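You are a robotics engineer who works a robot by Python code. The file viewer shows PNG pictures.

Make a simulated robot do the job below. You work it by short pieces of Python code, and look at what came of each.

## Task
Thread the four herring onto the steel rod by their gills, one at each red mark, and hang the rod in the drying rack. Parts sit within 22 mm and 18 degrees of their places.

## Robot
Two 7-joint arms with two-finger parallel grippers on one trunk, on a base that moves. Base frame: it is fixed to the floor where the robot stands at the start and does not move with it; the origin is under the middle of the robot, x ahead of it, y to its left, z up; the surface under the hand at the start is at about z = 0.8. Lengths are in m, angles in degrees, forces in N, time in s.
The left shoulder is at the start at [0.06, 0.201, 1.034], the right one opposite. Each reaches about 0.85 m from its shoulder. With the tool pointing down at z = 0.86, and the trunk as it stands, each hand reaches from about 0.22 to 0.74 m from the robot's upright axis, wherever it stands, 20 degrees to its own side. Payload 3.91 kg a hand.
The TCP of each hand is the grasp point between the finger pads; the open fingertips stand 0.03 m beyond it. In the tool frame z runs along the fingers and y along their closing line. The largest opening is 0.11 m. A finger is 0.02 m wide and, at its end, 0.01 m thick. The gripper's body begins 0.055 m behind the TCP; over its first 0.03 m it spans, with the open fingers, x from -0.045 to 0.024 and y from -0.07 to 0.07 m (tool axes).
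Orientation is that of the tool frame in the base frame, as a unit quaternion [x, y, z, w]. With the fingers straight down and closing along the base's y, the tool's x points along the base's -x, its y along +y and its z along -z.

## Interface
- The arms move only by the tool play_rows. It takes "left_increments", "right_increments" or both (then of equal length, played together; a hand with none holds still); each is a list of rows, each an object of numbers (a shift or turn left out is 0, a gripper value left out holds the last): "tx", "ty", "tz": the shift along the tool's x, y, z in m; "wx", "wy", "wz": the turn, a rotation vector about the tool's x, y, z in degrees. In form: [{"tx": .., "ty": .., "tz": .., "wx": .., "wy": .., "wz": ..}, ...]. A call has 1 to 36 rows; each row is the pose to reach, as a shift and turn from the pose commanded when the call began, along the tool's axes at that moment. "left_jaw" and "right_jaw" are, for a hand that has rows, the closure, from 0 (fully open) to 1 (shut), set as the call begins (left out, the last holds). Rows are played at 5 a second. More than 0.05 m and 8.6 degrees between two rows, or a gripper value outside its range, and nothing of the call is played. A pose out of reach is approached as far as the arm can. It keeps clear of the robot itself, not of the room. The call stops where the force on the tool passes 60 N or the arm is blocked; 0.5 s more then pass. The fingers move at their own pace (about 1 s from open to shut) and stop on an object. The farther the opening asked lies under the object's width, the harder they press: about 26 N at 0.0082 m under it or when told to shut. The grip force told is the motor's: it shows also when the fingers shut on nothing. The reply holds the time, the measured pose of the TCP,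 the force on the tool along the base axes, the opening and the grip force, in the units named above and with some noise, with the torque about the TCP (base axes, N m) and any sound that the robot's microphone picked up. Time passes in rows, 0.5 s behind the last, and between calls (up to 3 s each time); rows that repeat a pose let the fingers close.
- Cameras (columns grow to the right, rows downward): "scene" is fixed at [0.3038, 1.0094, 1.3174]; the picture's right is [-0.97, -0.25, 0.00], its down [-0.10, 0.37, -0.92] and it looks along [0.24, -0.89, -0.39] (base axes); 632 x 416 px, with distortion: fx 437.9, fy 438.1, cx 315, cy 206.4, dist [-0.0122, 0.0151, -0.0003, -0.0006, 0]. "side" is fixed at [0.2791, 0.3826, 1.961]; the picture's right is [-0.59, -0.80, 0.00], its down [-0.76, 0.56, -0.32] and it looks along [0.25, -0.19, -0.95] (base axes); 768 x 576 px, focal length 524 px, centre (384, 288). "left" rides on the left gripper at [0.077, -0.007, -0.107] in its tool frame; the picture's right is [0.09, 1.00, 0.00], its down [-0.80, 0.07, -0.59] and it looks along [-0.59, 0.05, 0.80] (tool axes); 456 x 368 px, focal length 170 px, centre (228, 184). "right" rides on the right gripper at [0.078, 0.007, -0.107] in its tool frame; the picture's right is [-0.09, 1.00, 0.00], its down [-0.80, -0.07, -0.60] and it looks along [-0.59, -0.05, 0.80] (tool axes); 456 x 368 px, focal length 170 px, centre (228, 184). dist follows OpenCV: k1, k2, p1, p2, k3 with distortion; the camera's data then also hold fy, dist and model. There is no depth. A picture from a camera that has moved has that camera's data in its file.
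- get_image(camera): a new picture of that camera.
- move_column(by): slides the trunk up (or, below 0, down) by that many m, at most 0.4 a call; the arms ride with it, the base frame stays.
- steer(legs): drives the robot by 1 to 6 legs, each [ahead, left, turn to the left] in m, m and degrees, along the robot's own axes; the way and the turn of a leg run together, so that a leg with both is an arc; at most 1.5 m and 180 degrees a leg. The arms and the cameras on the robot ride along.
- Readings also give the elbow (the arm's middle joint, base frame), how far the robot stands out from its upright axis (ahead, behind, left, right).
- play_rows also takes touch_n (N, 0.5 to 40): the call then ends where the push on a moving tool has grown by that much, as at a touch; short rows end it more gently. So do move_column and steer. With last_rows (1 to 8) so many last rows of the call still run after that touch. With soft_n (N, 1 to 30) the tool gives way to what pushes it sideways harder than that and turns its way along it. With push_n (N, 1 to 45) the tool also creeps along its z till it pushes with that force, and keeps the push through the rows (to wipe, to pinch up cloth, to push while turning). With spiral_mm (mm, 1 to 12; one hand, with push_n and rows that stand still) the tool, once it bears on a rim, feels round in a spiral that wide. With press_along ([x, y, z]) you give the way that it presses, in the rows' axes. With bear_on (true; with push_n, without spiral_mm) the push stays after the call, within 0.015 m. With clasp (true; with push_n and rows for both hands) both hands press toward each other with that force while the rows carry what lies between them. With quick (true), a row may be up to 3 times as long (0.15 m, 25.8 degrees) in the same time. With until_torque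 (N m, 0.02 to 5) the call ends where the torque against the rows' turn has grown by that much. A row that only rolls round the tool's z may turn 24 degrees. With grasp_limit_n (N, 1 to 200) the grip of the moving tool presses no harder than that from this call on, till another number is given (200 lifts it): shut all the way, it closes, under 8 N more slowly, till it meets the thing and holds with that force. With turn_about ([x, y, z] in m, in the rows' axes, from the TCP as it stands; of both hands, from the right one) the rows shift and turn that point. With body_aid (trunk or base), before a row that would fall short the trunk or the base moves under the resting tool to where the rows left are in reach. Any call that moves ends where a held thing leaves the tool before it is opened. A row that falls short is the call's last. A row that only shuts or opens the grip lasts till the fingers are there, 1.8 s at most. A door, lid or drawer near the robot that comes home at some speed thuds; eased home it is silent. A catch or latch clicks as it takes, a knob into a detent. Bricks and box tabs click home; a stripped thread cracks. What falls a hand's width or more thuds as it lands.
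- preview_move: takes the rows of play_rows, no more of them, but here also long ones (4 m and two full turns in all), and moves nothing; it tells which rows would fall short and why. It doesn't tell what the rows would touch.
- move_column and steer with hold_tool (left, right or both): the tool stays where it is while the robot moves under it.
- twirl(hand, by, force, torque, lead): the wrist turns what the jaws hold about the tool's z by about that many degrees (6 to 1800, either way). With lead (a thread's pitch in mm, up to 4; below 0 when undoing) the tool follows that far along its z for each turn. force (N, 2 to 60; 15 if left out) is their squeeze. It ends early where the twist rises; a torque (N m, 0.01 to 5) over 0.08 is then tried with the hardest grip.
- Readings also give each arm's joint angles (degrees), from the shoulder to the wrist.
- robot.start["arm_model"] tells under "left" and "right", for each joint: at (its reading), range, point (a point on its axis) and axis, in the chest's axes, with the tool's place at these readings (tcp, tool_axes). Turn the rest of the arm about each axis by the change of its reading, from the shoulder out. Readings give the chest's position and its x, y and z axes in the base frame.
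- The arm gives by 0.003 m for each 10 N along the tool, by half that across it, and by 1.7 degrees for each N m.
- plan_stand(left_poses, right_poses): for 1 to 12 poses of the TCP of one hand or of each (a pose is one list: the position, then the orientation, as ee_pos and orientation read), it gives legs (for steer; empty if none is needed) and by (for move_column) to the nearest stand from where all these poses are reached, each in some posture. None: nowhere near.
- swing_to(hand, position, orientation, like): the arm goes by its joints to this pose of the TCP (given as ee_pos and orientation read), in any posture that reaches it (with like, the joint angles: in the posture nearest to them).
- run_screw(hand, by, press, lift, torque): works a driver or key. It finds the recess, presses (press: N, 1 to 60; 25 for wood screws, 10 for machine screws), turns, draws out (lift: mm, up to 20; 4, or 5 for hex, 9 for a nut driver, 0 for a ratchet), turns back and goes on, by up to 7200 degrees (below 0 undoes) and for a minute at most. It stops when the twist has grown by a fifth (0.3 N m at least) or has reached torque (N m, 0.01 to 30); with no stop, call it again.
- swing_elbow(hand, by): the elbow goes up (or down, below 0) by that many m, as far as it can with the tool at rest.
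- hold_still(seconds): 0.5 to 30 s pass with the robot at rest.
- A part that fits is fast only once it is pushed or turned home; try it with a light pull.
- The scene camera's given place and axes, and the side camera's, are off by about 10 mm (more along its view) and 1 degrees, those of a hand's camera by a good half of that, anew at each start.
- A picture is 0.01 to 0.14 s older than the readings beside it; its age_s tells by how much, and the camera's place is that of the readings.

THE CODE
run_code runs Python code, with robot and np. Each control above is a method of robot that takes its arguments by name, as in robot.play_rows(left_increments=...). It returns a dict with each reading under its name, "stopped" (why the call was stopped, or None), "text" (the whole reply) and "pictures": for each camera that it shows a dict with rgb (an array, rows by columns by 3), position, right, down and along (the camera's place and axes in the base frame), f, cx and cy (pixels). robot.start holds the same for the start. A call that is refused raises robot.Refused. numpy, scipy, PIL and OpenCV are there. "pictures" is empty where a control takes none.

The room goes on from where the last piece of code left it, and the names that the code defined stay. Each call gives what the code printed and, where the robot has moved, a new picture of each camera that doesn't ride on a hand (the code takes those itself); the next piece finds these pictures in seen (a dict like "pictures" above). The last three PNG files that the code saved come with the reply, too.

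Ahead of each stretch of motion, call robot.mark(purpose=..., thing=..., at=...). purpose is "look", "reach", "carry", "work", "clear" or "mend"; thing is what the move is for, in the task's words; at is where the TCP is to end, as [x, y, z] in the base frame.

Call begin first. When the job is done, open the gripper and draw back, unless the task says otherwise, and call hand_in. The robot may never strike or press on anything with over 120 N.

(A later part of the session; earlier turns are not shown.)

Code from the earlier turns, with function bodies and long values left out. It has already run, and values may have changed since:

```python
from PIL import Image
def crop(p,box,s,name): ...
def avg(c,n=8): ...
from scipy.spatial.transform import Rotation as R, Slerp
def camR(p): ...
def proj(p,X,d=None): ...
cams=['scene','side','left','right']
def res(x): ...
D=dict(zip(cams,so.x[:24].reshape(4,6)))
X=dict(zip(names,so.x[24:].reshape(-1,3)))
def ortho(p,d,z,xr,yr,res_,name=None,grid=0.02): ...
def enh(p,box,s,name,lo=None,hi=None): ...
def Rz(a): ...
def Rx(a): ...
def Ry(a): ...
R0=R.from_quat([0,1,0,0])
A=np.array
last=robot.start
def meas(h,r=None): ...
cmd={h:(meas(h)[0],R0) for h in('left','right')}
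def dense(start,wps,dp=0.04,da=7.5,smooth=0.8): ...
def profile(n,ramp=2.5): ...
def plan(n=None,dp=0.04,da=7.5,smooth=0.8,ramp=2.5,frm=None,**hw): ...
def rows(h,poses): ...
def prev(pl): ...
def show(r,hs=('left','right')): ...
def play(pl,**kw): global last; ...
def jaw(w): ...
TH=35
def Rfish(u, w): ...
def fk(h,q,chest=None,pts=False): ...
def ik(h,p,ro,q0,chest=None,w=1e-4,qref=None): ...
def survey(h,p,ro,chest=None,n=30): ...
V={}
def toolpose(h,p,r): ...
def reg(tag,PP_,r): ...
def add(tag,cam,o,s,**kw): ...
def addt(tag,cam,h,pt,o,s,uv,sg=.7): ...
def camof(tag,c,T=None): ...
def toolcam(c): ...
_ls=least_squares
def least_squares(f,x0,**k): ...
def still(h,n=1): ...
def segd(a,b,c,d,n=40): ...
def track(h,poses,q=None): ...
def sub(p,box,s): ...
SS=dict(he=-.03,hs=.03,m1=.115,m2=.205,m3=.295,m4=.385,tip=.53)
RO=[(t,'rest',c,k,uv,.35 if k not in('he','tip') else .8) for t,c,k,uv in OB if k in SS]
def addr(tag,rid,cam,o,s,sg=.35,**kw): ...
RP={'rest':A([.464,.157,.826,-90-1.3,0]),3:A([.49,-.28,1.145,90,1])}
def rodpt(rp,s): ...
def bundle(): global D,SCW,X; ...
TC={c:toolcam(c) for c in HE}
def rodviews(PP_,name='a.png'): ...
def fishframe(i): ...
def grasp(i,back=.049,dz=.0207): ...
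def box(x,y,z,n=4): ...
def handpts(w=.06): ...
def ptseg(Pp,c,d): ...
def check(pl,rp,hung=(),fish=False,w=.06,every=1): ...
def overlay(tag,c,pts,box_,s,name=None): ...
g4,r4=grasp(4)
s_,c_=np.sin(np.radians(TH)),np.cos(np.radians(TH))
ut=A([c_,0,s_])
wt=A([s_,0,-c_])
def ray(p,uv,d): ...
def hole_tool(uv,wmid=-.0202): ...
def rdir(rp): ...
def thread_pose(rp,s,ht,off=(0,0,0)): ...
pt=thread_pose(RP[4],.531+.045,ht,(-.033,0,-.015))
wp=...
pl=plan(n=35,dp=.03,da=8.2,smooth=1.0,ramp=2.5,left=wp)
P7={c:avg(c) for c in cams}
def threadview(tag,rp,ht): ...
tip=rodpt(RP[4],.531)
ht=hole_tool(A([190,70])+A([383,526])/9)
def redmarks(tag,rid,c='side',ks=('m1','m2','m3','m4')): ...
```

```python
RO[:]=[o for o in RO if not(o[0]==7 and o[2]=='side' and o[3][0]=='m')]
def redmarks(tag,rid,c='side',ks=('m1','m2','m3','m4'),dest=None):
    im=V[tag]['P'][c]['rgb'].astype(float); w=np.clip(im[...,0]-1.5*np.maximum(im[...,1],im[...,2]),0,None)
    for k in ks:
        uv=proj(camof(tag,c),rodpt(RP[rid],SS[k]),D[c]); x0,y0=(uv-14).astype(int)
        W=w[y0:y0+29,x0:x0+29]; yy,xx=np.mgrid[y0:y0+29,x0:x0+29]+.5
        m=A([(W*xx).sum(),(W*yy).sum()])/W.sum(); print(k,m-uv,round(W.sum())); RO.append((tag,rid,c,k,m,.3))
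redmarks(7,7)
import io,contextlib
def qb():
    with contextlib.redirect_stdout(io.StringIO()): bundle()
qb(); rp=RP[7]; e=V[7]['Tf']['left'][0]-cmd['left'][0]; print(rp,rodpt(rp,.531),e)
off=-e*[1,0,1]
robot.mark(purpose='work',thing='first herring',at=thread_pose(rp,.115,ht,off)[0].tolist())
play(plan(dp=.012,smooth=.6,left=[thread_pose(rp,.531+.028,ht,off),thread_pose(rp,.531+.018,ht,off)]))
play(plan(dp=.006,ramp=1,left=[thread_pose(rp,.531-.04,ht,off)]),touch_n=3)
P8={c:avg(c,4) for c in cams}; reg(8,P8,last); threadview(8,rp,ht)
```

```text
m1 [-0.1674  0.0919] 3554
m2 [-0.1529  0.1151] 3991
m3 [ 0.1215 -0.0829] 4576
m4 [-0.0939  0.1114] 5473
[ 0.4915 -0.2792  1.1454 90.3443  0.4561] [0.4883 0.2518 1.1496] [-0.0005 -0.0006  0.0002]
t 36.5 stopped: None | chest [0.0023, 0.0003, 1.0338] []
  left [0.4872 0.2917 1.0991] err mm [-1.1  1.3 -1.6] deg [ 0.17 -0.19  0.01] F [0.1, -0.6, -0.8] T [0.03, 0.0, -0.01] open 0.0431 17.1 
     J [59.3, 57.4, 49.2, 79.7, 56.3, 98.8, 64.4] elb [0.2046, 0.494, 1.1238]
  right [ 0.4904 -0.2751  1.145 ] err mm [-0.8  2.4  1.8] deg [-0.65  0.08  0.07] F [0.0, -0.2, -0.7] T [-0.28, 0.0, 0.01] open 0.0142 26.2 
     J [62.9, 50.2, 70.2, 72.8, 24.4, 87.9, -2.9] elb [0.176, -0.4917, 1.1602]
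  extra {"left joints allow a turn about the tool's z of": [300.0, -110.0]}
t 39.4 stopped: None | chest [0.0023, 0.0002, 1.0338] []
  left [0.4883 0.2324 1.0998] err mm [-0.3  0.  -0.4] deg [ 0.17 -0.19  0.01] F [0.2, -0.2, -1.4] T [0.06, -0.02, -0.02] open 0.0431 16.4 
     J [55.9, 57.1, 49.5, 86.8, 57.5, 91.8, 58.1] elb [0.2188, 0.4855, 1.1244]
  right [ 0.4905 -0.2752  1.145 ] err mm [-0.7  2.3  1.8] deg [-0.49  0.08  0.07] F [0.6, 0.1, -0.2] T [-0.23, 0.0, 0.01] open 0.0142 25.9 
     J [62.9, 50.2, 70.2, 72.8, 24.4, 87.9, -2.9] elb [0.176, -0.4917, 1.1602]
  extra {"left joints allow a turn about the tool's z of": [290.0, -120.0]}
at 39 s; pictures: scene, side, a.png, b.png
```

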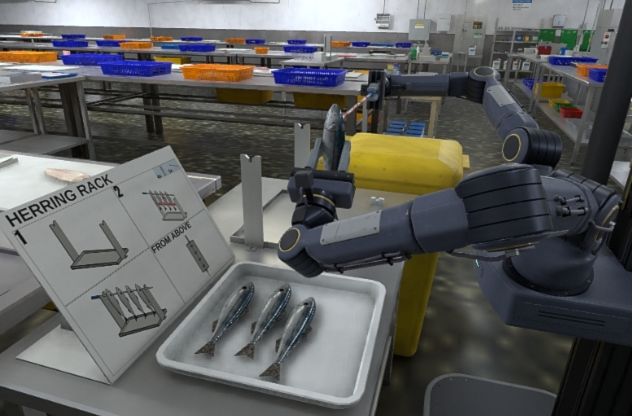

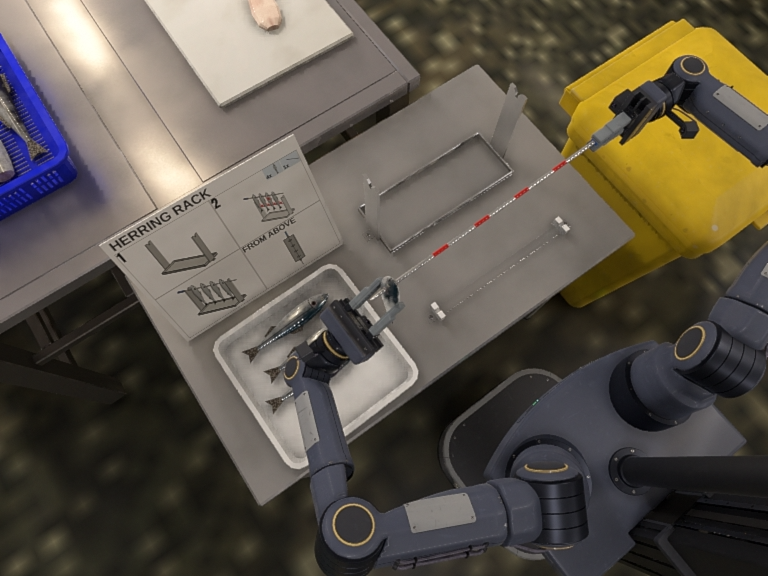

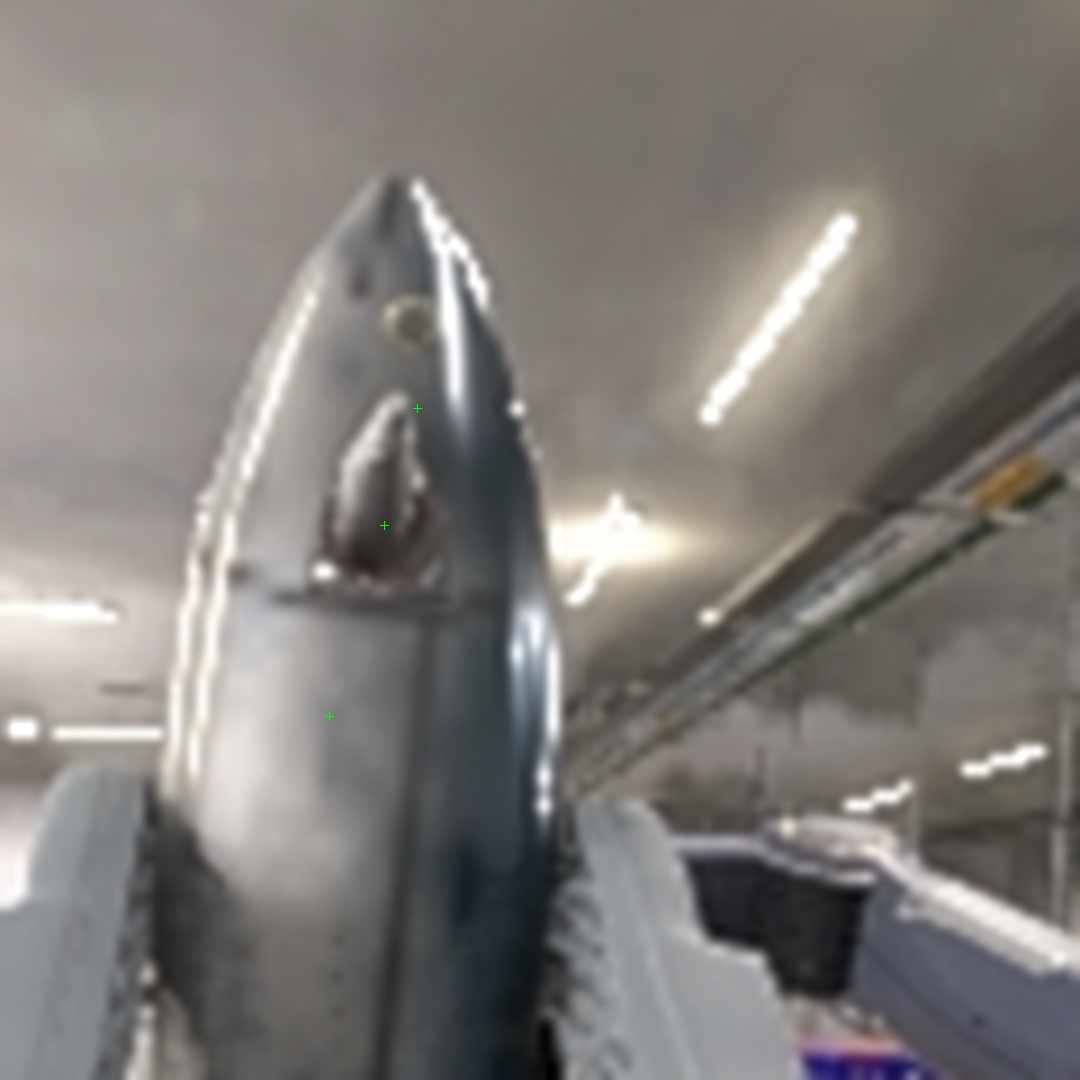

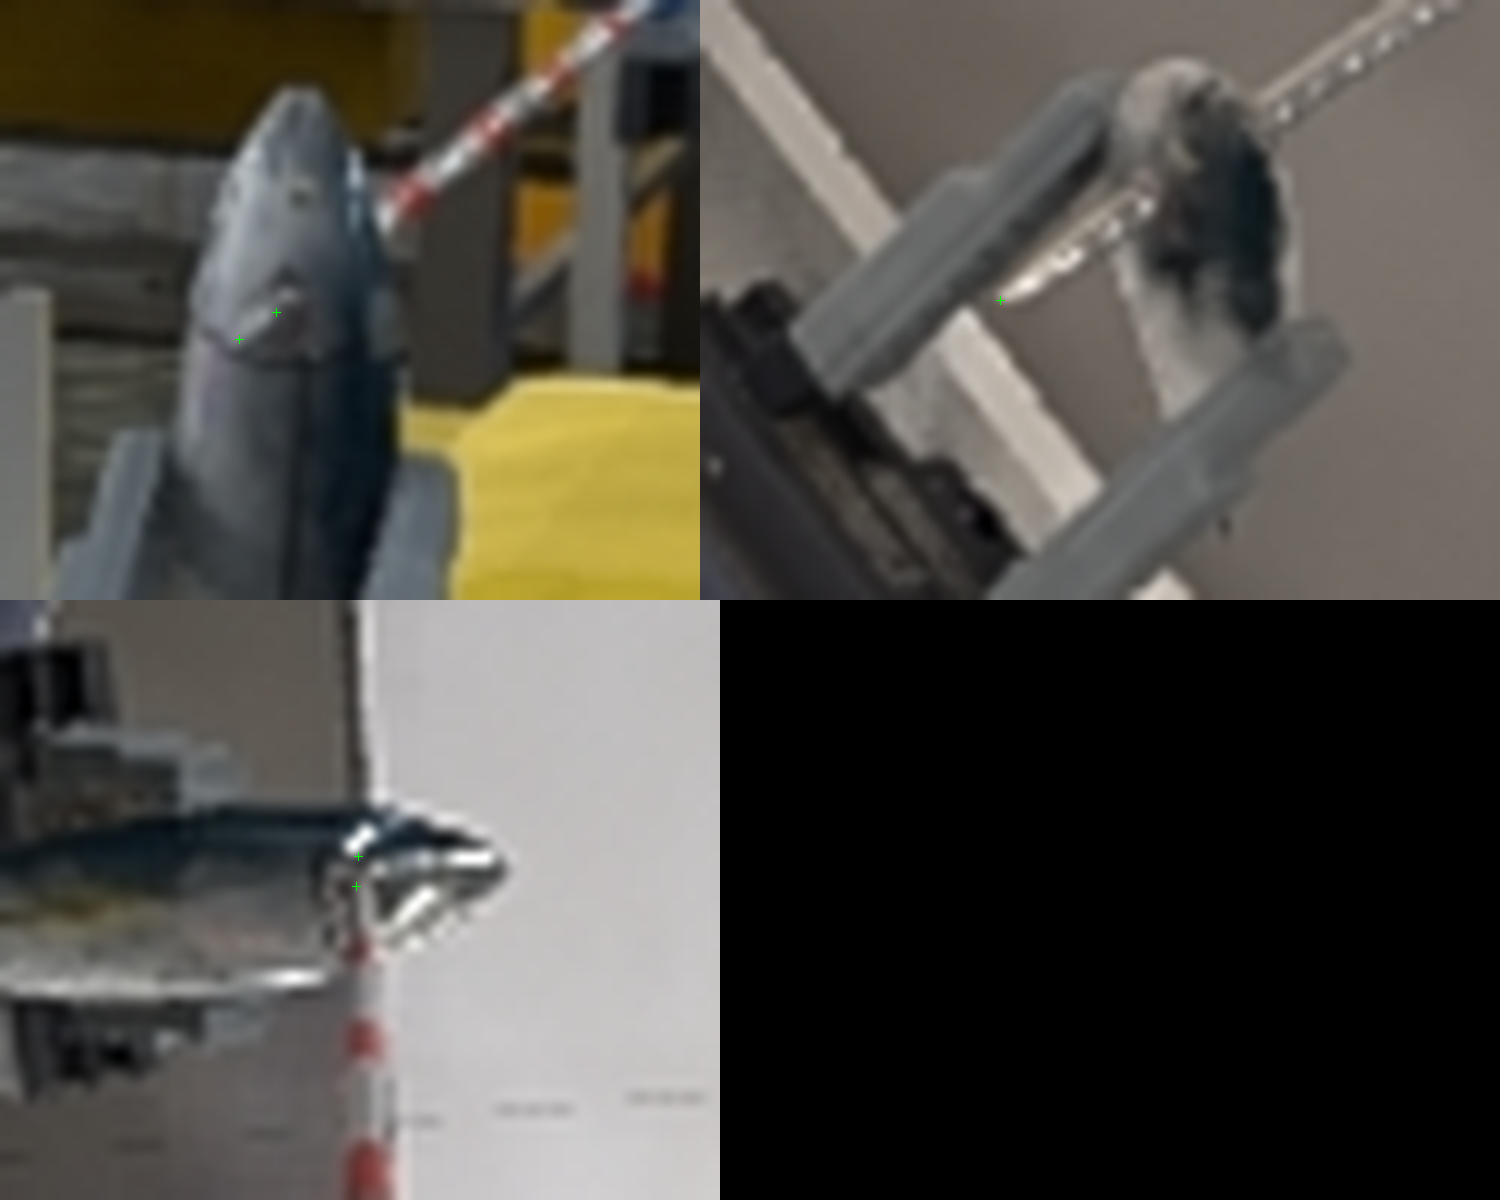

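```python
off=off+[.0006,0,0]
pl=plan(dp=.018,ramp=3,left=[thread_pose(rp,.115,ht,off)])
check(pl,rp,w=.044,every=6); t=prev(pl); print(t)
if t=='every row is in reach':
    play(pl)
    P9={c:avg(c,4) for c in cams}; reg(9,P9,last)
    crop(P9['left'],(100,0,356,230),4,'a.png'); crop(P9['side'],(420,90,660,290),5,'b.png'); crop(P9['right'],(0,0,456,230),3,'c.png')
```

```text
0 [0.489 0.229 1.1  ] arm 0.087 hand 0.028  low 0.924 [56. 58. 49. 87. 58. 92. 58.] 
6 [0.489 0.134 1.099] arm 0.068 hand 0.028  low 0.923 [48. 60. 51. 94. 61. 80. 48.] 
12 [0.49  0.026 1.099] arm 0.068 hand 0.019  low 0.922 [37. 66. 52. 97. 66. 68. 38.] 
18 [ 0.491 -0.081  1.098] arm 0.068 hand 0.019  low 0.922 [24. 74. 54. 93. 72. 58. 29.] 
23 [ 0.492 -0.144  1.097] arm 0.068 hand 0.019  low 0.921 [15. 79. 55. 88. 74. 54. 25.] 
every row is in reach
t 45.0 stopped: None | chest [0.0021, -0.0018, 1.0332] []
  left [ 0.4904 -0.1444  1.0954] err mm [-1.1 -0.8 -1.9] deg [ 0.17 -0.19  0.01] F [-1.4, -0.3, -1.5] T [0.02, 0.02, 0.01] open 0.0431 16.6 
     J [15.4, 78.8, 55.1, 89.0, 74.7, 53.4, 24.7] elb [0.3786, 0.3066, 1.0662]
  right [ 0.4915 -0.2758  1.1442] err mm [0.3 1.7 1. ] deg [-0.49  0.08  0.07] F [-0.2, -0.1, 0.0] T [-0.26, 0.01, -0.01] open 0.0142 25.7 
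     J [63.0, 50.1, 70.3, 72.9, 24.4, 87.9, -2.9] elb [0.1796, -0.4937, 1.1575]
  extra {"left joints allow a turn about the tool's z of": [250.0, -150.0]}
at 45 s; pictures: scene, side, a.png, b.png, c.png
```

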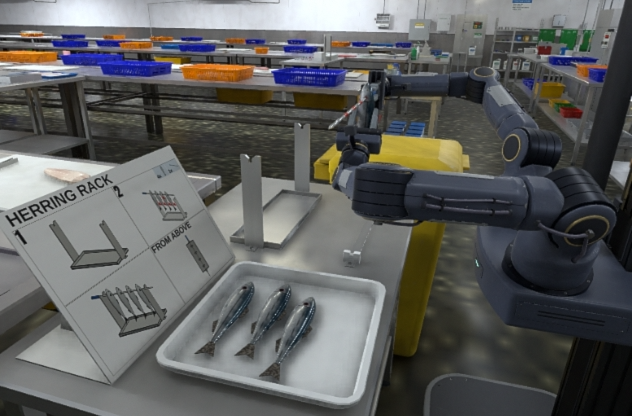

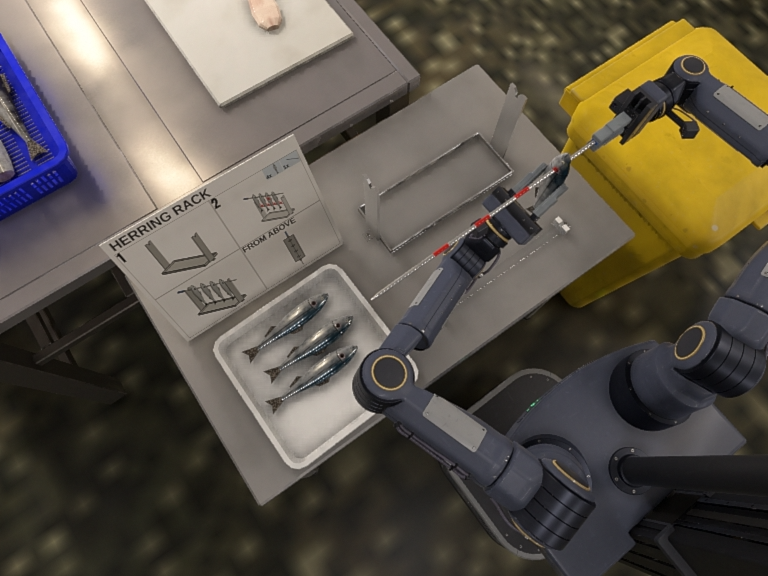

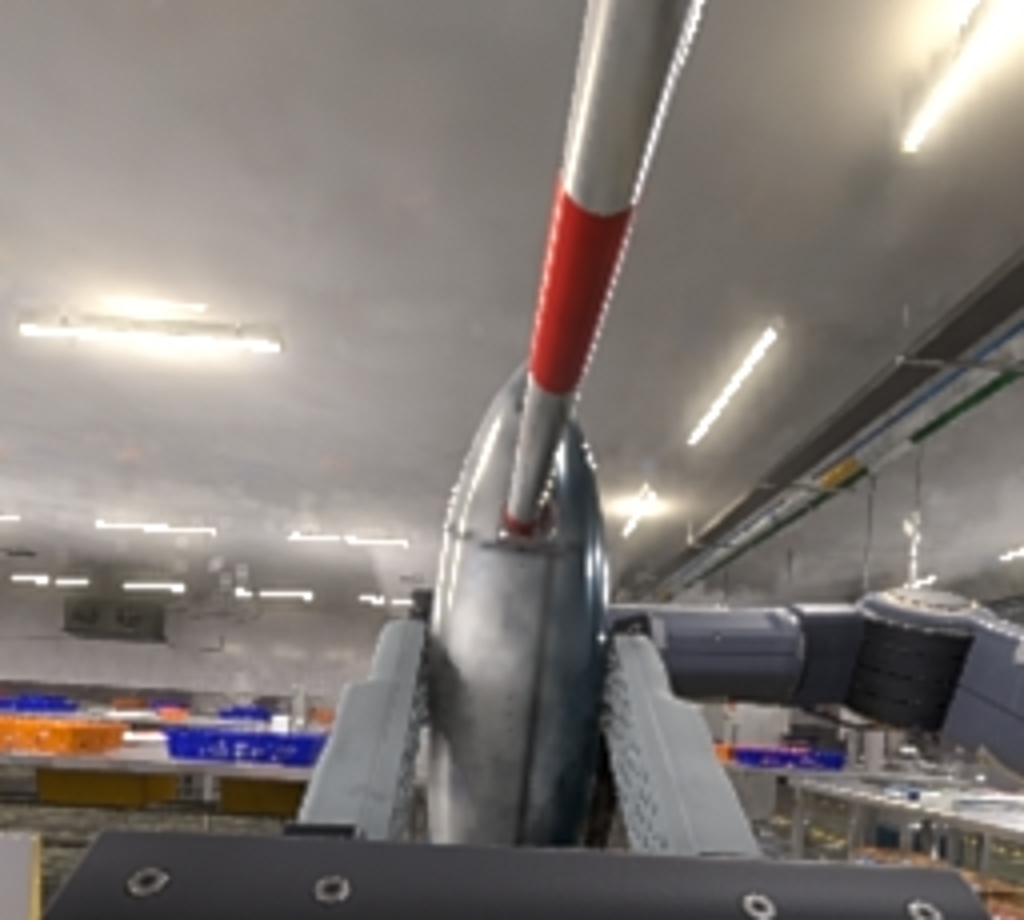

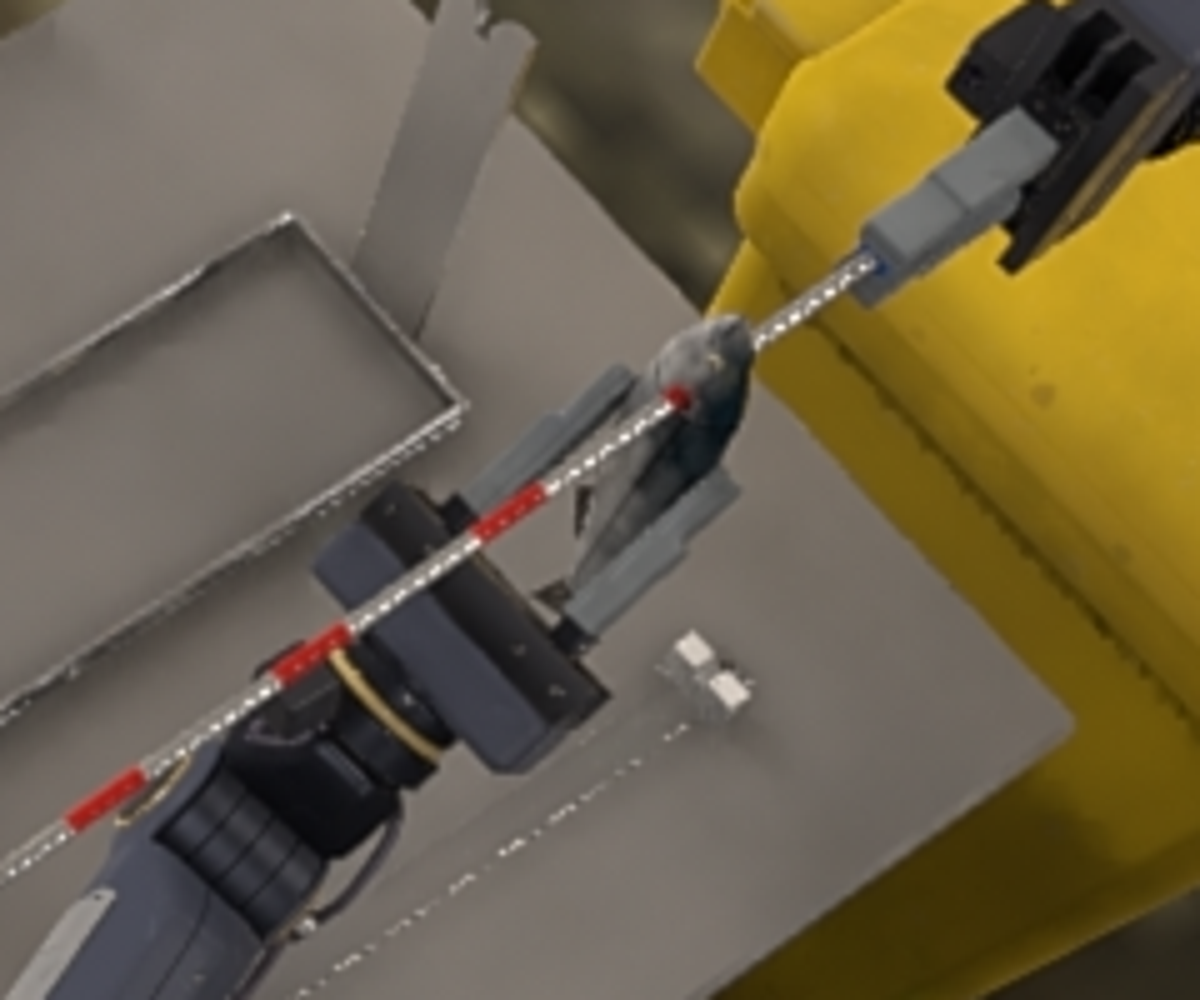

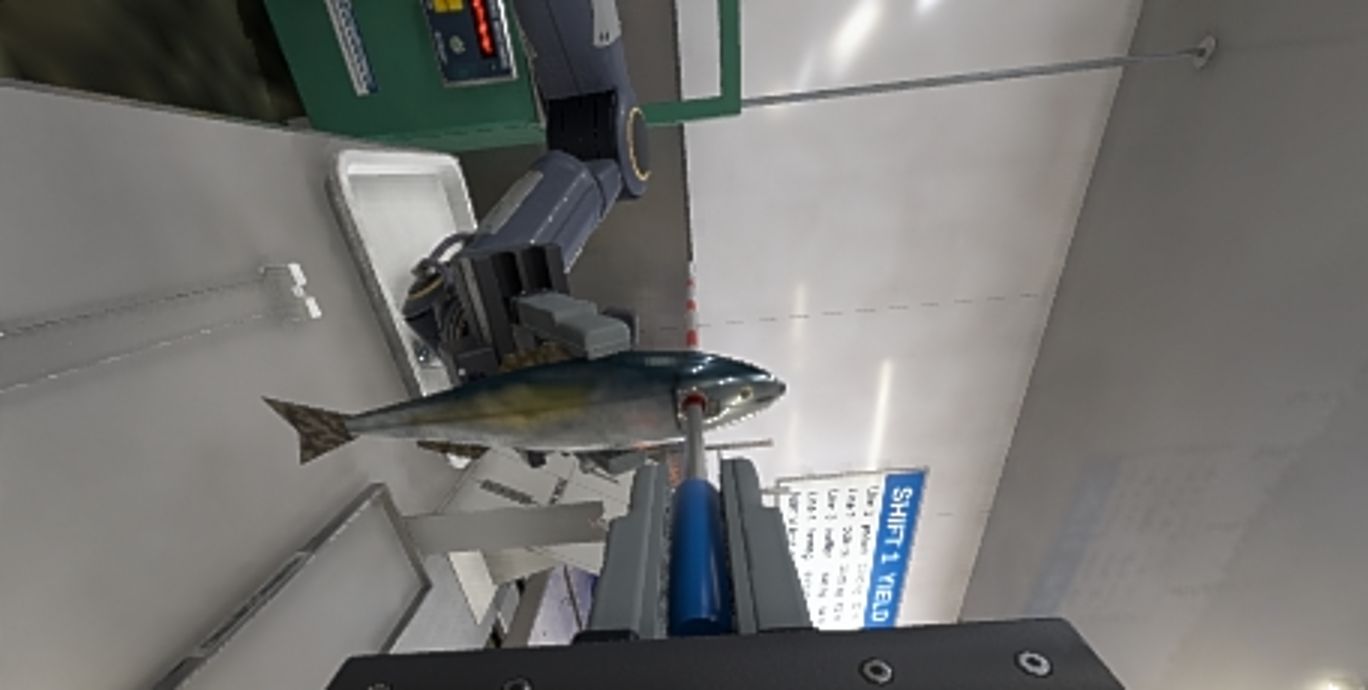

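```python
robot.mark(purpose='clear',thing='first herring',at=(cmd['left'][0]+[0,.06,-.005]).tolist())
play(still('left'),left_jaw=jaw(.054))
def tri(ol):
    return _ls(lambda x:np.concatenate([proj(camof(t,c),x,D[c])-uv for t,c,uv in ol]),A([.6,.3,.9])).x
print('card',tri([(0,'side',A([90,120])+A([1265,615])/5),(0,'scene',A([0,130])+A([940,515])/4)]),tri([(0,'side',A([90,120])+A([495,1105])/5),(0,'scene',A([0,130])+A([443,1015])/4)]),tri([(0,'side',A([90,120])+A([1018,70])/5),(0,'scene',A([0,130])+A([680,62])/4)]))
def to_fish(i):
    g,r=grasp(i); p,q=cmd['left']; pre=g+[0,.008,.055]
    wp=[(p+[0,.06,-.005],q),(A([.50,max(p[1]+.13,.20),1.055]),Rx(8)*q),(A([(.5+g[0])/2,.335,.985]),Rx(50)*q),(pre,r)]
    return plan(dp=.04,da=7.5,smooth=1.0,ramp=3,left=wp),g,r
pl,g,r=to_fish(2); check(pl,rp,hung=[.115],w=.054,every=2); print(prev(pl))
print(prev({'left':pl['left']+[grasp(2),grasp(1)]}))
```

```text
t 45.8 stopped: None | chest [0.0021, -0.0018, 1.0332] []
  left [ 0.4904 -0.1448  1.0958] err mm [-1.1 -1.2 -1.5] deg [ 0.28 -0.08 -0.02] F [0.0, 0.4, -0.6] T [-0.02, -0.01, 0.02] open 0.054 0.2 
     J [15.4, 78.7, 55.2, 89.0, 74.7, 53.3, 24.7] elb [0.3786, 0.3066, 1.0662]
  right [ 0.4915 -0.2758  1.1439] err mm [0.3 1.7 0.7] deg [-0.73 -0.   -0.01] F [-0.8, 0.0, 0.5] T [-0.41, 0.0, -0.01] open 0.0142 26.2 
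     J [62.9, 50.0, 70.2, 72.8, 24.3, 87.9, -2.8] elb [0.1772, -0.4891, 1.1568]
  extra {'left_mean force': [-0.03, 0.13, -0.4], 'right_mean force': [-0.07, -0.07, -0.32], "left joints allow a turn about the tool's z of": [250.0, -150.0]}
card [0.733 0.165 0.802] [0.744  0.5817 0.8032] [0.8804 0.1576 1.0646]
0 [ 0.492 -0.137  1.097] arm 0.063 hand 0.011  low 0.920 [17. 78. 55. 89. 74. 54. 26.] 
2 [ 0.492 -0.085  1.092] arm 0.074 hand 0.024  low 0.917 [23. 74. 53. 93. 71. 58. 29.] 
4 [ 0.494 -0.008  1.082] arm 0.081 hand 0.030  low 0.912 [32. 68. 51. 96. 66. 65. 36.] 
6 [0.496 0.07  1.072] arm 0.088 hand 0.035  low 0.909 [40. 63. 48. 95. 61. 73. 43.] 
8 [0.499 0.146 1.062] arm 0.096 hand 0.050  low 0.906 [47. 60. 45. 90. 56. 82. 50.] 
10 [0.505 0.212 1.046] arm 0.113 hand 0.080  low 0.913 [50. 57. 41. 82. 50. 89. 57.] 
12 [0.516 0.262 1.023] arm 0.142 hand 0.109  low 0.937 [50. 55. 36. 72. 41. 94. 62.] 
14 [0.527 0.308 0.998] arm 0.174 hand 0.144  low 0.961 [47. 54. 31. 61. 32. 97. 64.] 
16 [0.54  0.335 0.969] arm 0.194 hand 0.148  low 0.948 [44. 54. 26. 54. 23. 96. 64.] 
18 [0.552 0.343 0.934] arm 0.174 hand 0.140  low 0.908 [39. 53. 21. 54. 14. 89. 64.] 
20 [0.564 0.348 0.902] arm 0.147 hand 0.143  low 0.873 [34. 52. 16. 56.  6. 81. 66.] 
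22 [0.568 0.35  0.891] arm 0.137 hand 0.143  low 0.860 [32. 52. 14. 56.  3. 78. 67.] 
every row is in reach
every row is in reach
at 46 s; pictures: scene, side
```

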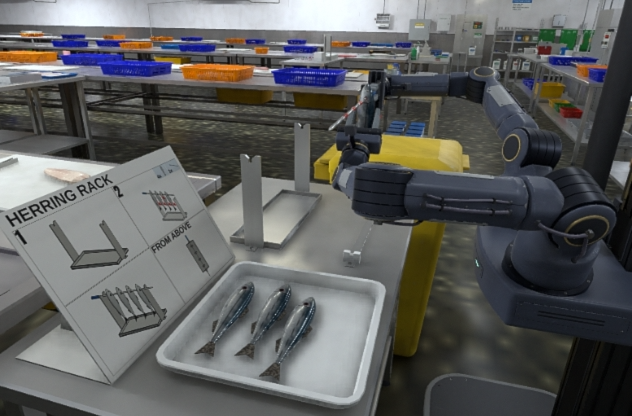

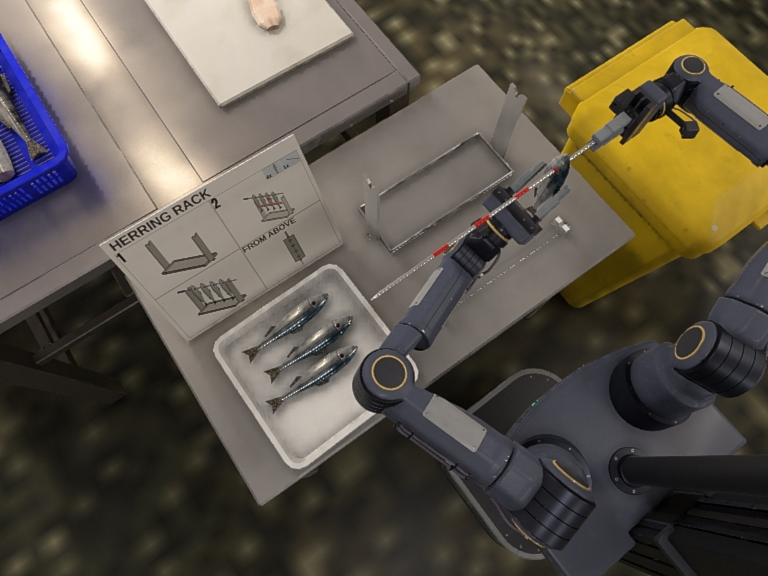

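```python
robot.mark(purpose='reach',thing='second herring',at=g.tolist())
play(pl)
def snap(tag,n=5):
    PP_={c:avg(c,n) for c in cams}; reg(tag,PP_,last); return PP_
P10=snap(10)
overlay(10,'left',[X[k] for k in ['g1','g2','g3','n1','n2','n3']],(110,60,350,230),5,'a.png'); rodviews(P10,'b.png')
```

```text
t 51.3 stopped: None | chest [0.003, 0.0002, 1.0331] []
  left [0.5647 0.3499 0.8897] err mm [-3.1  0.3 -1. ] deg [-0.08 -0.06 -0.27] F [-0.2, -0.6, 0.2] T [-0.01, 0.0, 0.01] open 0.054 0.1 
     J [32.1, 51.0, 13.6, 58.0, 3.5, 77.2, 66.5] elb [0.2803, 0.4069, 1.1847]
  right [ 0.4906 -0.2764  1.1433] err mm [-0.6  1.1  0.1] deg [-0.73 -0.   -0.01] F [0.1, 0.1, -0.4] T [-0.39, 0.0, 0.01] open 0.0142 26.8 
     J [62.9, 50.0, 70.2, 72.8, 24.3, 87.9, -2.8] elb [0.1785, -0.4932, 1.1552]
  extra {"left joints allow a turn about the tool's z of": [260.0, -120.0]}
at 51 s; pictures: scene, side, a.png, b.png
```

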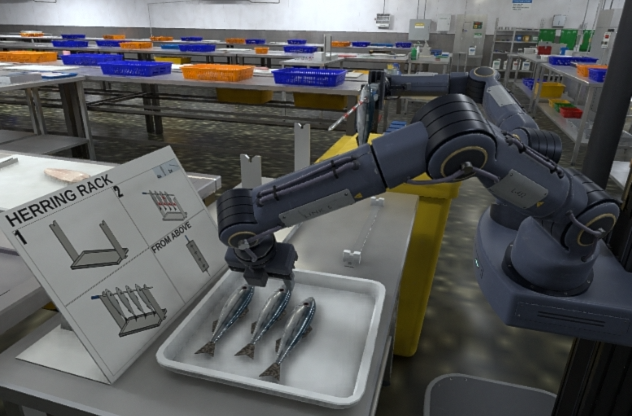

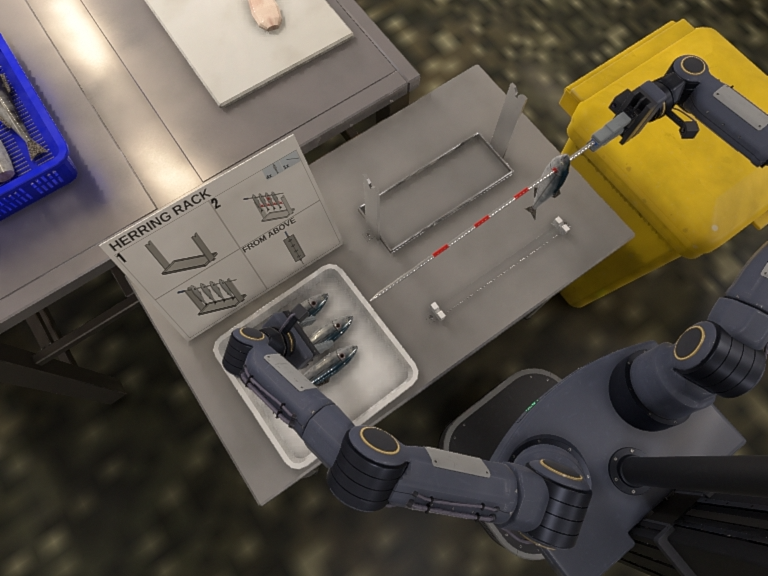

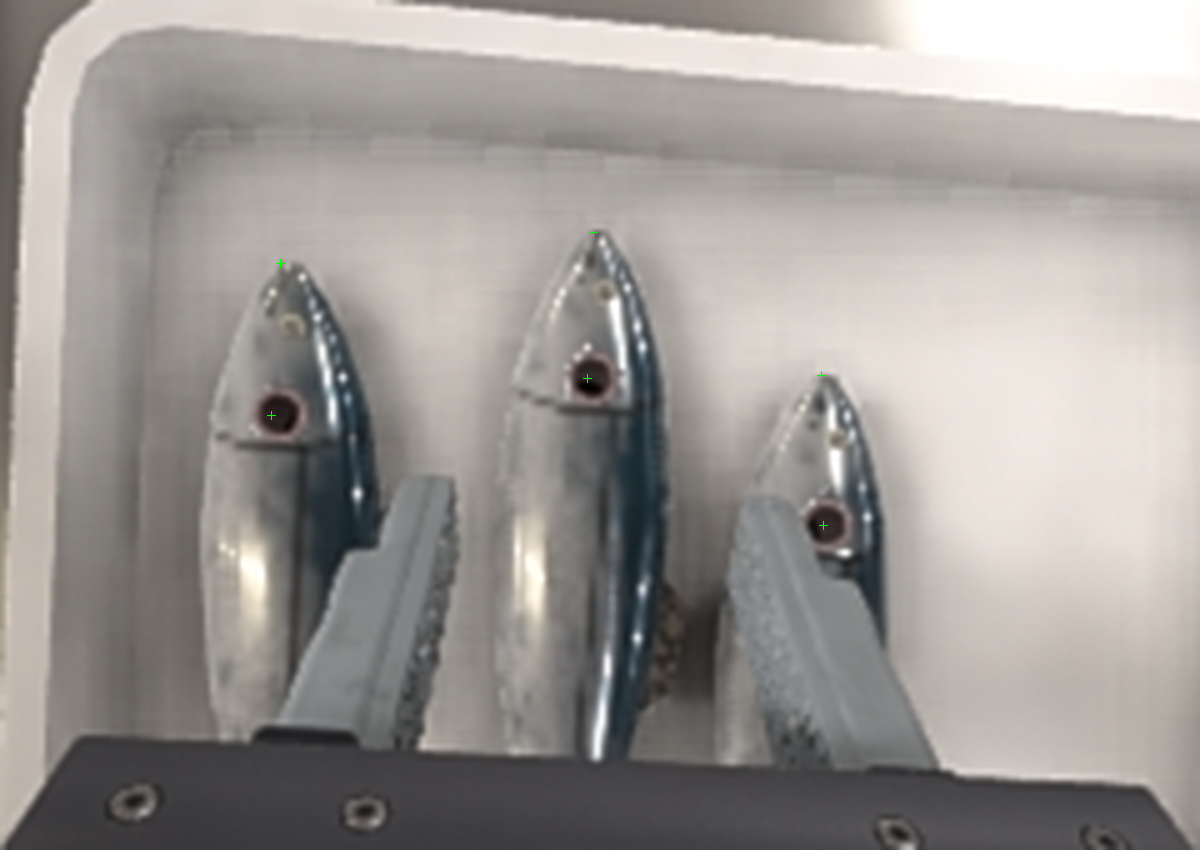

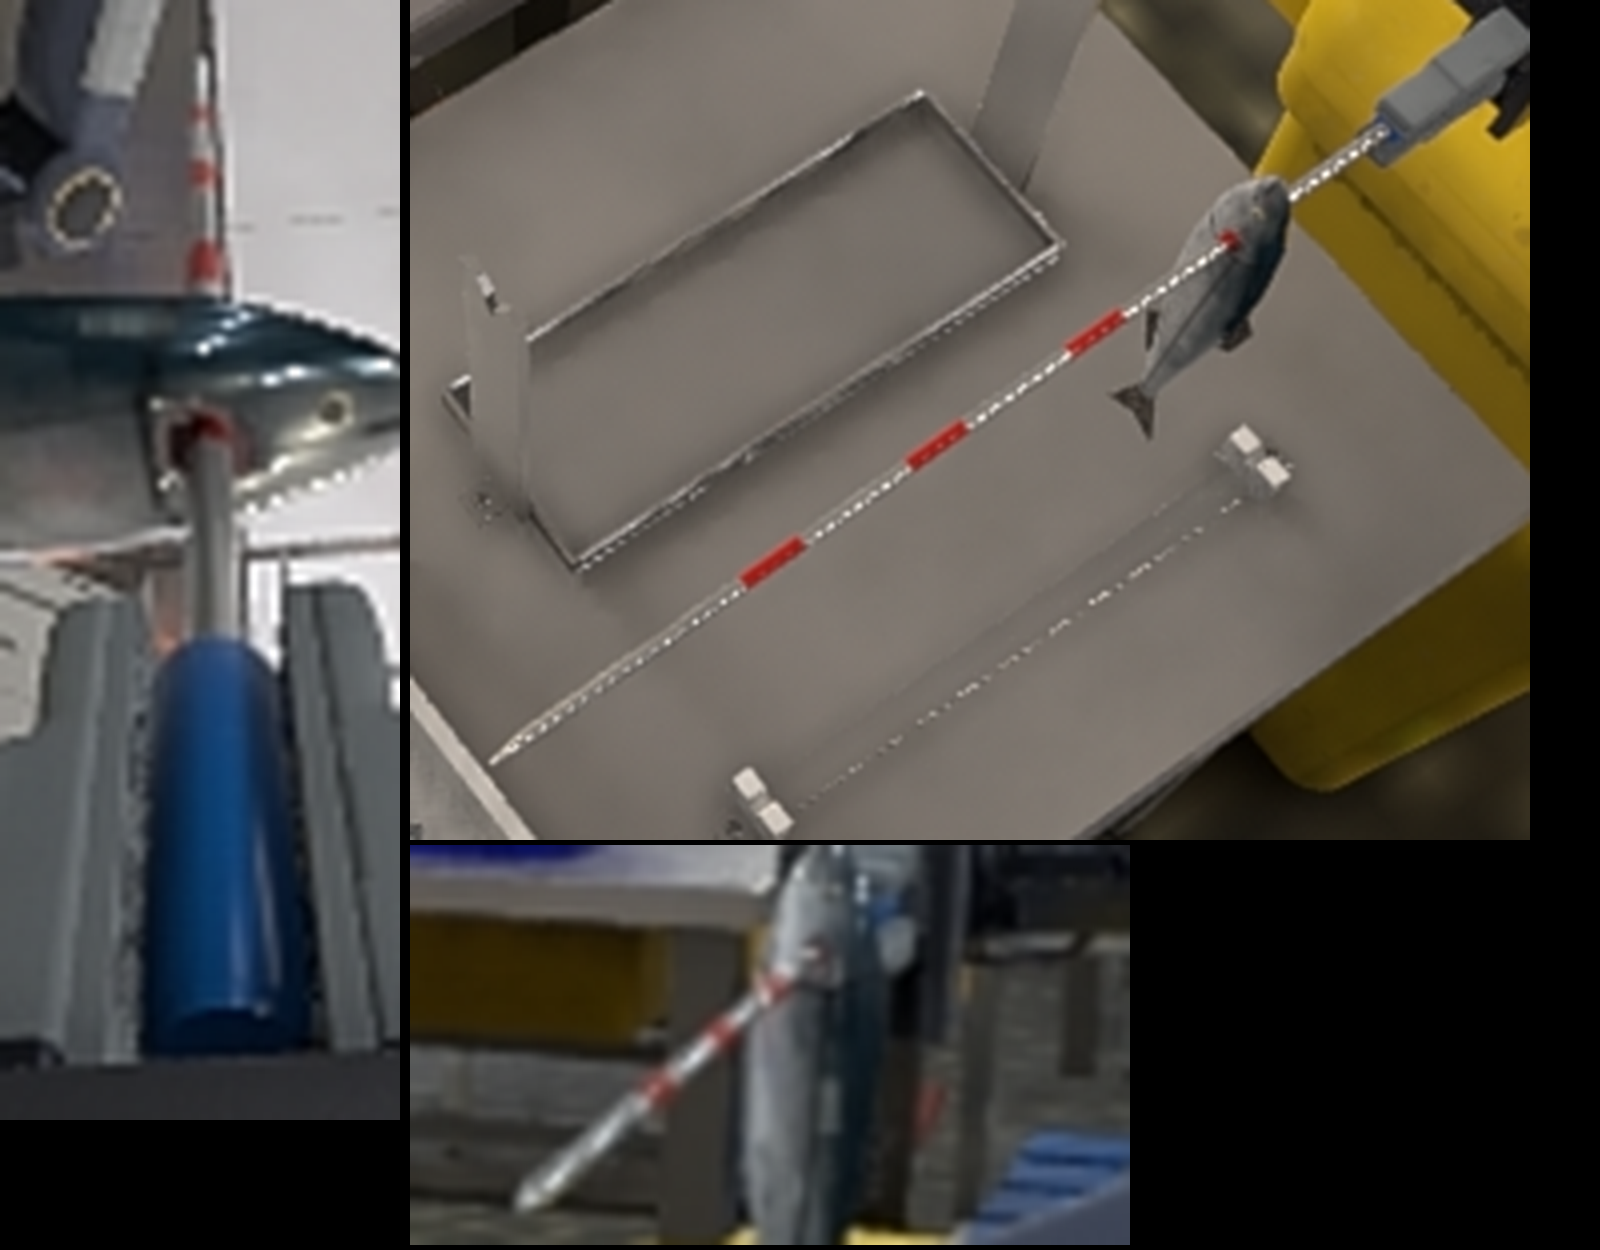

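```python
add(10,'left',(110,60),5,g1=(278,413),g2=(591,377),g3=(826,524),n1=(290,262),n2=(599,230),n3=(825,373))
qb(); e=V[10]['Tf']['left'][0]-cmd['left'][0]; print(e,V[10]['T']['left'][0]-cmd['left'][0],fk('left',last['left_joint angles'])[0]-cmd['left'][0])
for i in(1,2,3): print(grasp(i)[0],fishframe(i))
```

```text
[-0.0019 -0.0004 -0.0003] [-0.0024 -0.0007 -0.0006] [-0.002   0.0003  0.0026]
[0.6392 0.3561 0.8368] (array([0.6422, 0.3072, 0.8161]), array([ 0.061 , -0.9981,  0.    ]))
[0.5676 0.3414 0.8359] (array([0.5681, 0.2924, 0.8152]), array([ 0.0103, -0.9999,  0.    ]))
[0.5075 0.3728 0.836 ] (array([0.5071, 0.3238, 0.8153]), array([-0.0085, -1.    ,  0.    ]))
at 51 s; pictures: none, as the robot has not moved
```

```python
def pick(i,name,dx):
    g,r=grasp(i); g=g+[dx,0,0]
    robot.mark(purpose='reach',thing=name,at=g.tolist())
    play(plan(dp=.015,left=[(g+[0,0,.028],r),(g,r)]))
    if not last['stopped'] and np.linalg.norm(last['left_contact_force'])<3.5:
        play(still('left'),left_jaw=1,grasp_limit_n=20)
pick(2,'second herring',.0013)
P11=snap(11,3); overlay(11,'left',[X[k] for k in ['g1','g2','g3','n2']],(110,60,350,230),5,'a.png')
```

```text
t 53.0 stopped: None | chest [0.003, 0.0002, 1.0334] []
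  left [0.5658 0.3411 0.8358] err mm [-3.1 -0.3 -0.1] deg [-0.05 -0.03 -0.15] F [0.0, 0.6, 1.1] T [-0.02, -0.01, -0.01] open 0.054 0.0 
     J [33.6, 56.2, 14.6, 59.3, 1.8, 71.4, 64.9] elb [0.2926, 0.4101, 1.1578]
  right [ 0.4906 -0.2763  1.1434] err mm [-0.6  1.2  0.2] deg [-0.73 -0.   -0.01] F [1.1, -0.5, -0.7] T [-0.44, -0.01, 0.02] open 0.0142 26.0 
     J [63.0, 50.0, 70.2, 72.8, 24.3, 87.9, -2.8] elb [0.1774, -0.4935, 1.1561]
  extra {"left joints allow a turn about the tool's z of": [260.0, -120.0]}
t 54.2 stopped: None | chest [0.003, 0.0002, 1.0334] []
  left [0.5658 0.341  0.8361] err mm [-3.1 -0.4  0.2] deg [ 0.03  0.04 -0.18] F [0.1, -0.9, 0.6] T [-0.04, -0.02, 0.01] open 0.0434 16.9 
     J [33.5, 56.2, 14.6, 59.2, 1.8, 71.5, 65.1] elb [0.295, 0.4107, 1.155]
  right [ 0.4907 -0.2763  1.1433] err mm [-0.5  1.2  0.1] deg [-0.73 -0.   -0.01] F [-0.6, 0.2, 0.4] T [-0.37, -0.01, 0.01] open 0.0142 26.1 
     J [63.0, 50.0, 70.2, 72.8, 24.3, 87.9, -2.8] elb [0.1774, -0.4935, 1.1561]
  extra {'left_mean force': [0.05, 0.15, 0.03], 'right_mean force': [0.37, -0.1, 0.07], "left joints allow a turn about the tool's z of": [260.0, -120.0]}
at 54 s; pictures: scene, side, a.png
```

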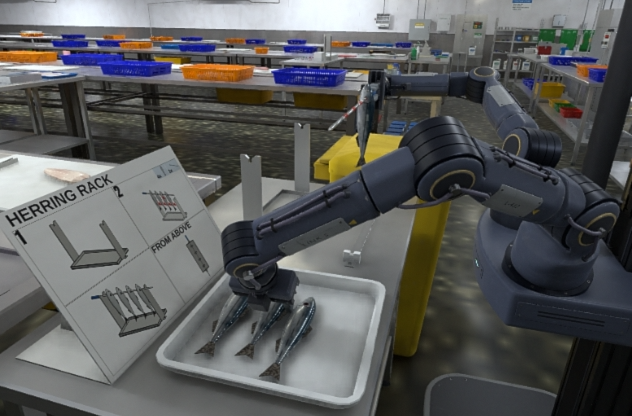

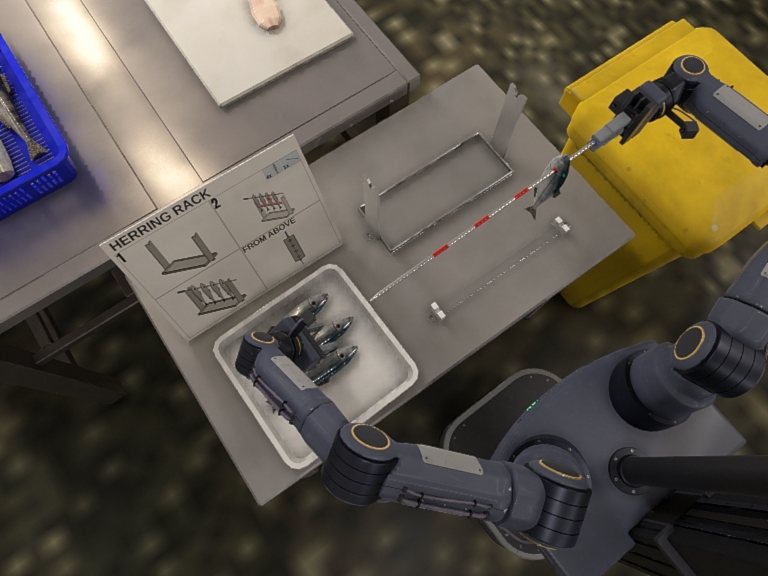

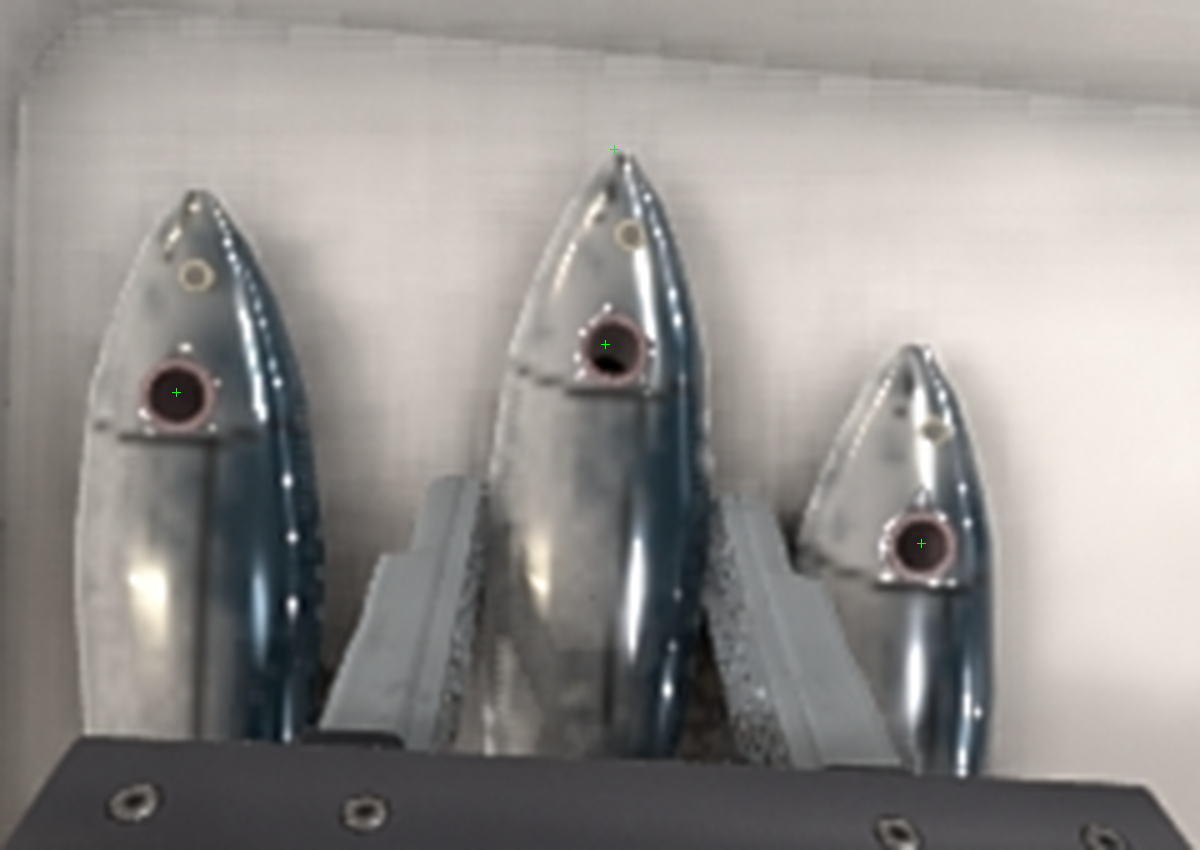

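```python
def fitrod(rid):
    l=[o for o in RO if o[1]==rid]; x0=RP[rid].copy()
    def f(x): return np.r_[np.concatenate([(proj(camof(t,c),rodpt(x,.531 if k=='tip' else SS[k]),D[c])-uv)/sg for t,_,c,k,uv,sg in l]),(x[:3]-x0[:3])/.0007]
    s=_ls(f,x0,x_scale=[.001]*3+[.1]*2); RP[rid]=s.x; print('rod',s.x,'tip',rodpt(s.x,.531),'max res',np.abs(s.fun).max()); return s.x
RP[10]=RP[7]+[0,0,-.0002,0,-.23]
addr(10,10,'scene',(315,85),8,tip=(517-410,1208-845),m4=(657-410,1090-845),m3=(720-410,1036-845),m2=(775-410,990-845))
addr(10,10,'side',(350,110),4,tip=(489-410,763)); redmarks(10,10,ks=('m2','m3','m4'))
rp=fitrod(10)
ht=hole_tool(A([110,60])+A([612,347])/5); off=A([.0012,0,.0005])
def to_tip(name):
    p,q=cmd['left']; pt=thread_pose(rp,.531+.026,ht,off)
    wp=[(p+[0,.002,.055],q),(A([(p[0]+.49)/2,.352,1.0]),Rx(42)*pt[1]),(pt[0]+[0,.022,-.008],Rx(3)*pt[1]),pt]
    pl=plan(dp=.03,da=7.5,smooth=.9,ramp=3,left=wp); return pl,pt
pl,pt=to_tip('second herring'); check(pl,rp,hung=[.115],fish=True,w=.044,every=2); t=prev(pl); print(t)
if t=='every row is in reach':
    robot.mark(purpose='carry',thing='second herring',at=pt[0].tolist()); play(pl)
    P12=snap(12); threadview(12,rp,ht)
```

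```text
m2 [ 0.0899 -0.1232] 3970
m3 [ 0.1686 -0.1743] 4612
m4 [ 0.0907 -0.0639] 5300
rod [ 0.4913 -0.2793  1.1451 90.3026  0.1951] tip [0.4885 0.2517 1.1469] max res 1.1478978236779573
0 [0.569 0.342 0.841] arm 0.142 hand 0.172 fish 0.333 z 0.820 low 0.810 [33. 56. 15. 58.  2. 72. 65.] 
2 [0.568 0.343 0.876] arm 0.140 hand 0.149 fish 0.296 z 0.852 low 0.846 [33. 53. 15. 58.  3. 76. 67.] 
4 [0.56  0.345 0.916] arm 0.161 hand 0.140 fish 0.241 z 0.868 low 0.888 [37. 53. 19. 55.  9. 85. 65.] 
6 [0.548 0.348 0.949] arm 0.190 hand 0.150 fish 0.185 z 0.870 low 0.925 [42. 54. 24. 52. 17. 94. 64.] 
8 [0.536 0.35  0.981] arm 0.206 hand 0.173 fish 0.131 z 0.875 low 0.954 [ 46.  56.  29.  51.  25. 101.  66.] 
10 [0.523 0.347 1.014] arm 0.201 hand 0.136 fish 0.081 z 0.888 low 0.959 [ 50.  57.  33.  54.  34. 105.  67.] 
12 [0.509 0.336 1.047] arm 0.185 hand 0.097 fish 0.041 z 0.909 low 0.941 [ 54.  57.  38.  62.  44. 105.  68.] 
14 [0.495 0.321 1.079] arm 0.161 hand 0.063 fish 0.035 z 0.937 low 0.928 [ 57.  57.  43.  71.  53. 104.  67.] 
16 [0.489 0.301 1.097] arm 0.135 hand 0.040 fish 0.024 z 0.956 low 0.923 [ 58.  57.  45.  77.  58. 102.  65.] 
17 [0.489 0.298 1.099] arm 0.132 hand 0.037 fish 0.022 z 0.958 low 0.922 [ 58.  57.  46.  78.  59. 102.  64.] 
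every row is in reach
t 58.2 stopped: None | chest [0.0032, 0.0007, 1.0327] []
  left [0.4882 0.2987 1.0983] err mm [-0.6  0.6 -1.2] deg [-0.18 -0.08  0.02] F [-0.6, 0.4, -1.1] T [0.05, -0.01, -0.01] open 0.0434 16.4 
     J [57.9, 56.2, 45.3, 78.6, 58.8, 102.0, 63.9] elb [0.2087, 0.4879, 1.1324]
  right [ 0.4907 -0.2761  1.1433] err mm [-0.5  1.4  0.1] deg [-0.73 -0.   -0.01] F [0.5, -0.2, 0.4] T [-0.33, -0.02, 0.0] open 0.0142 26.0 
     J [62.9, 50.1, 70.2, 72.8, 24.3, 87.9, -2.8] elb [0.1774, -0.4935, 1.1561]
  extra {"left joints allow a turn about the tool's z of": [300.0, -110.0]}
at 58 s; pictures: scene, side, a.png, b.png
```

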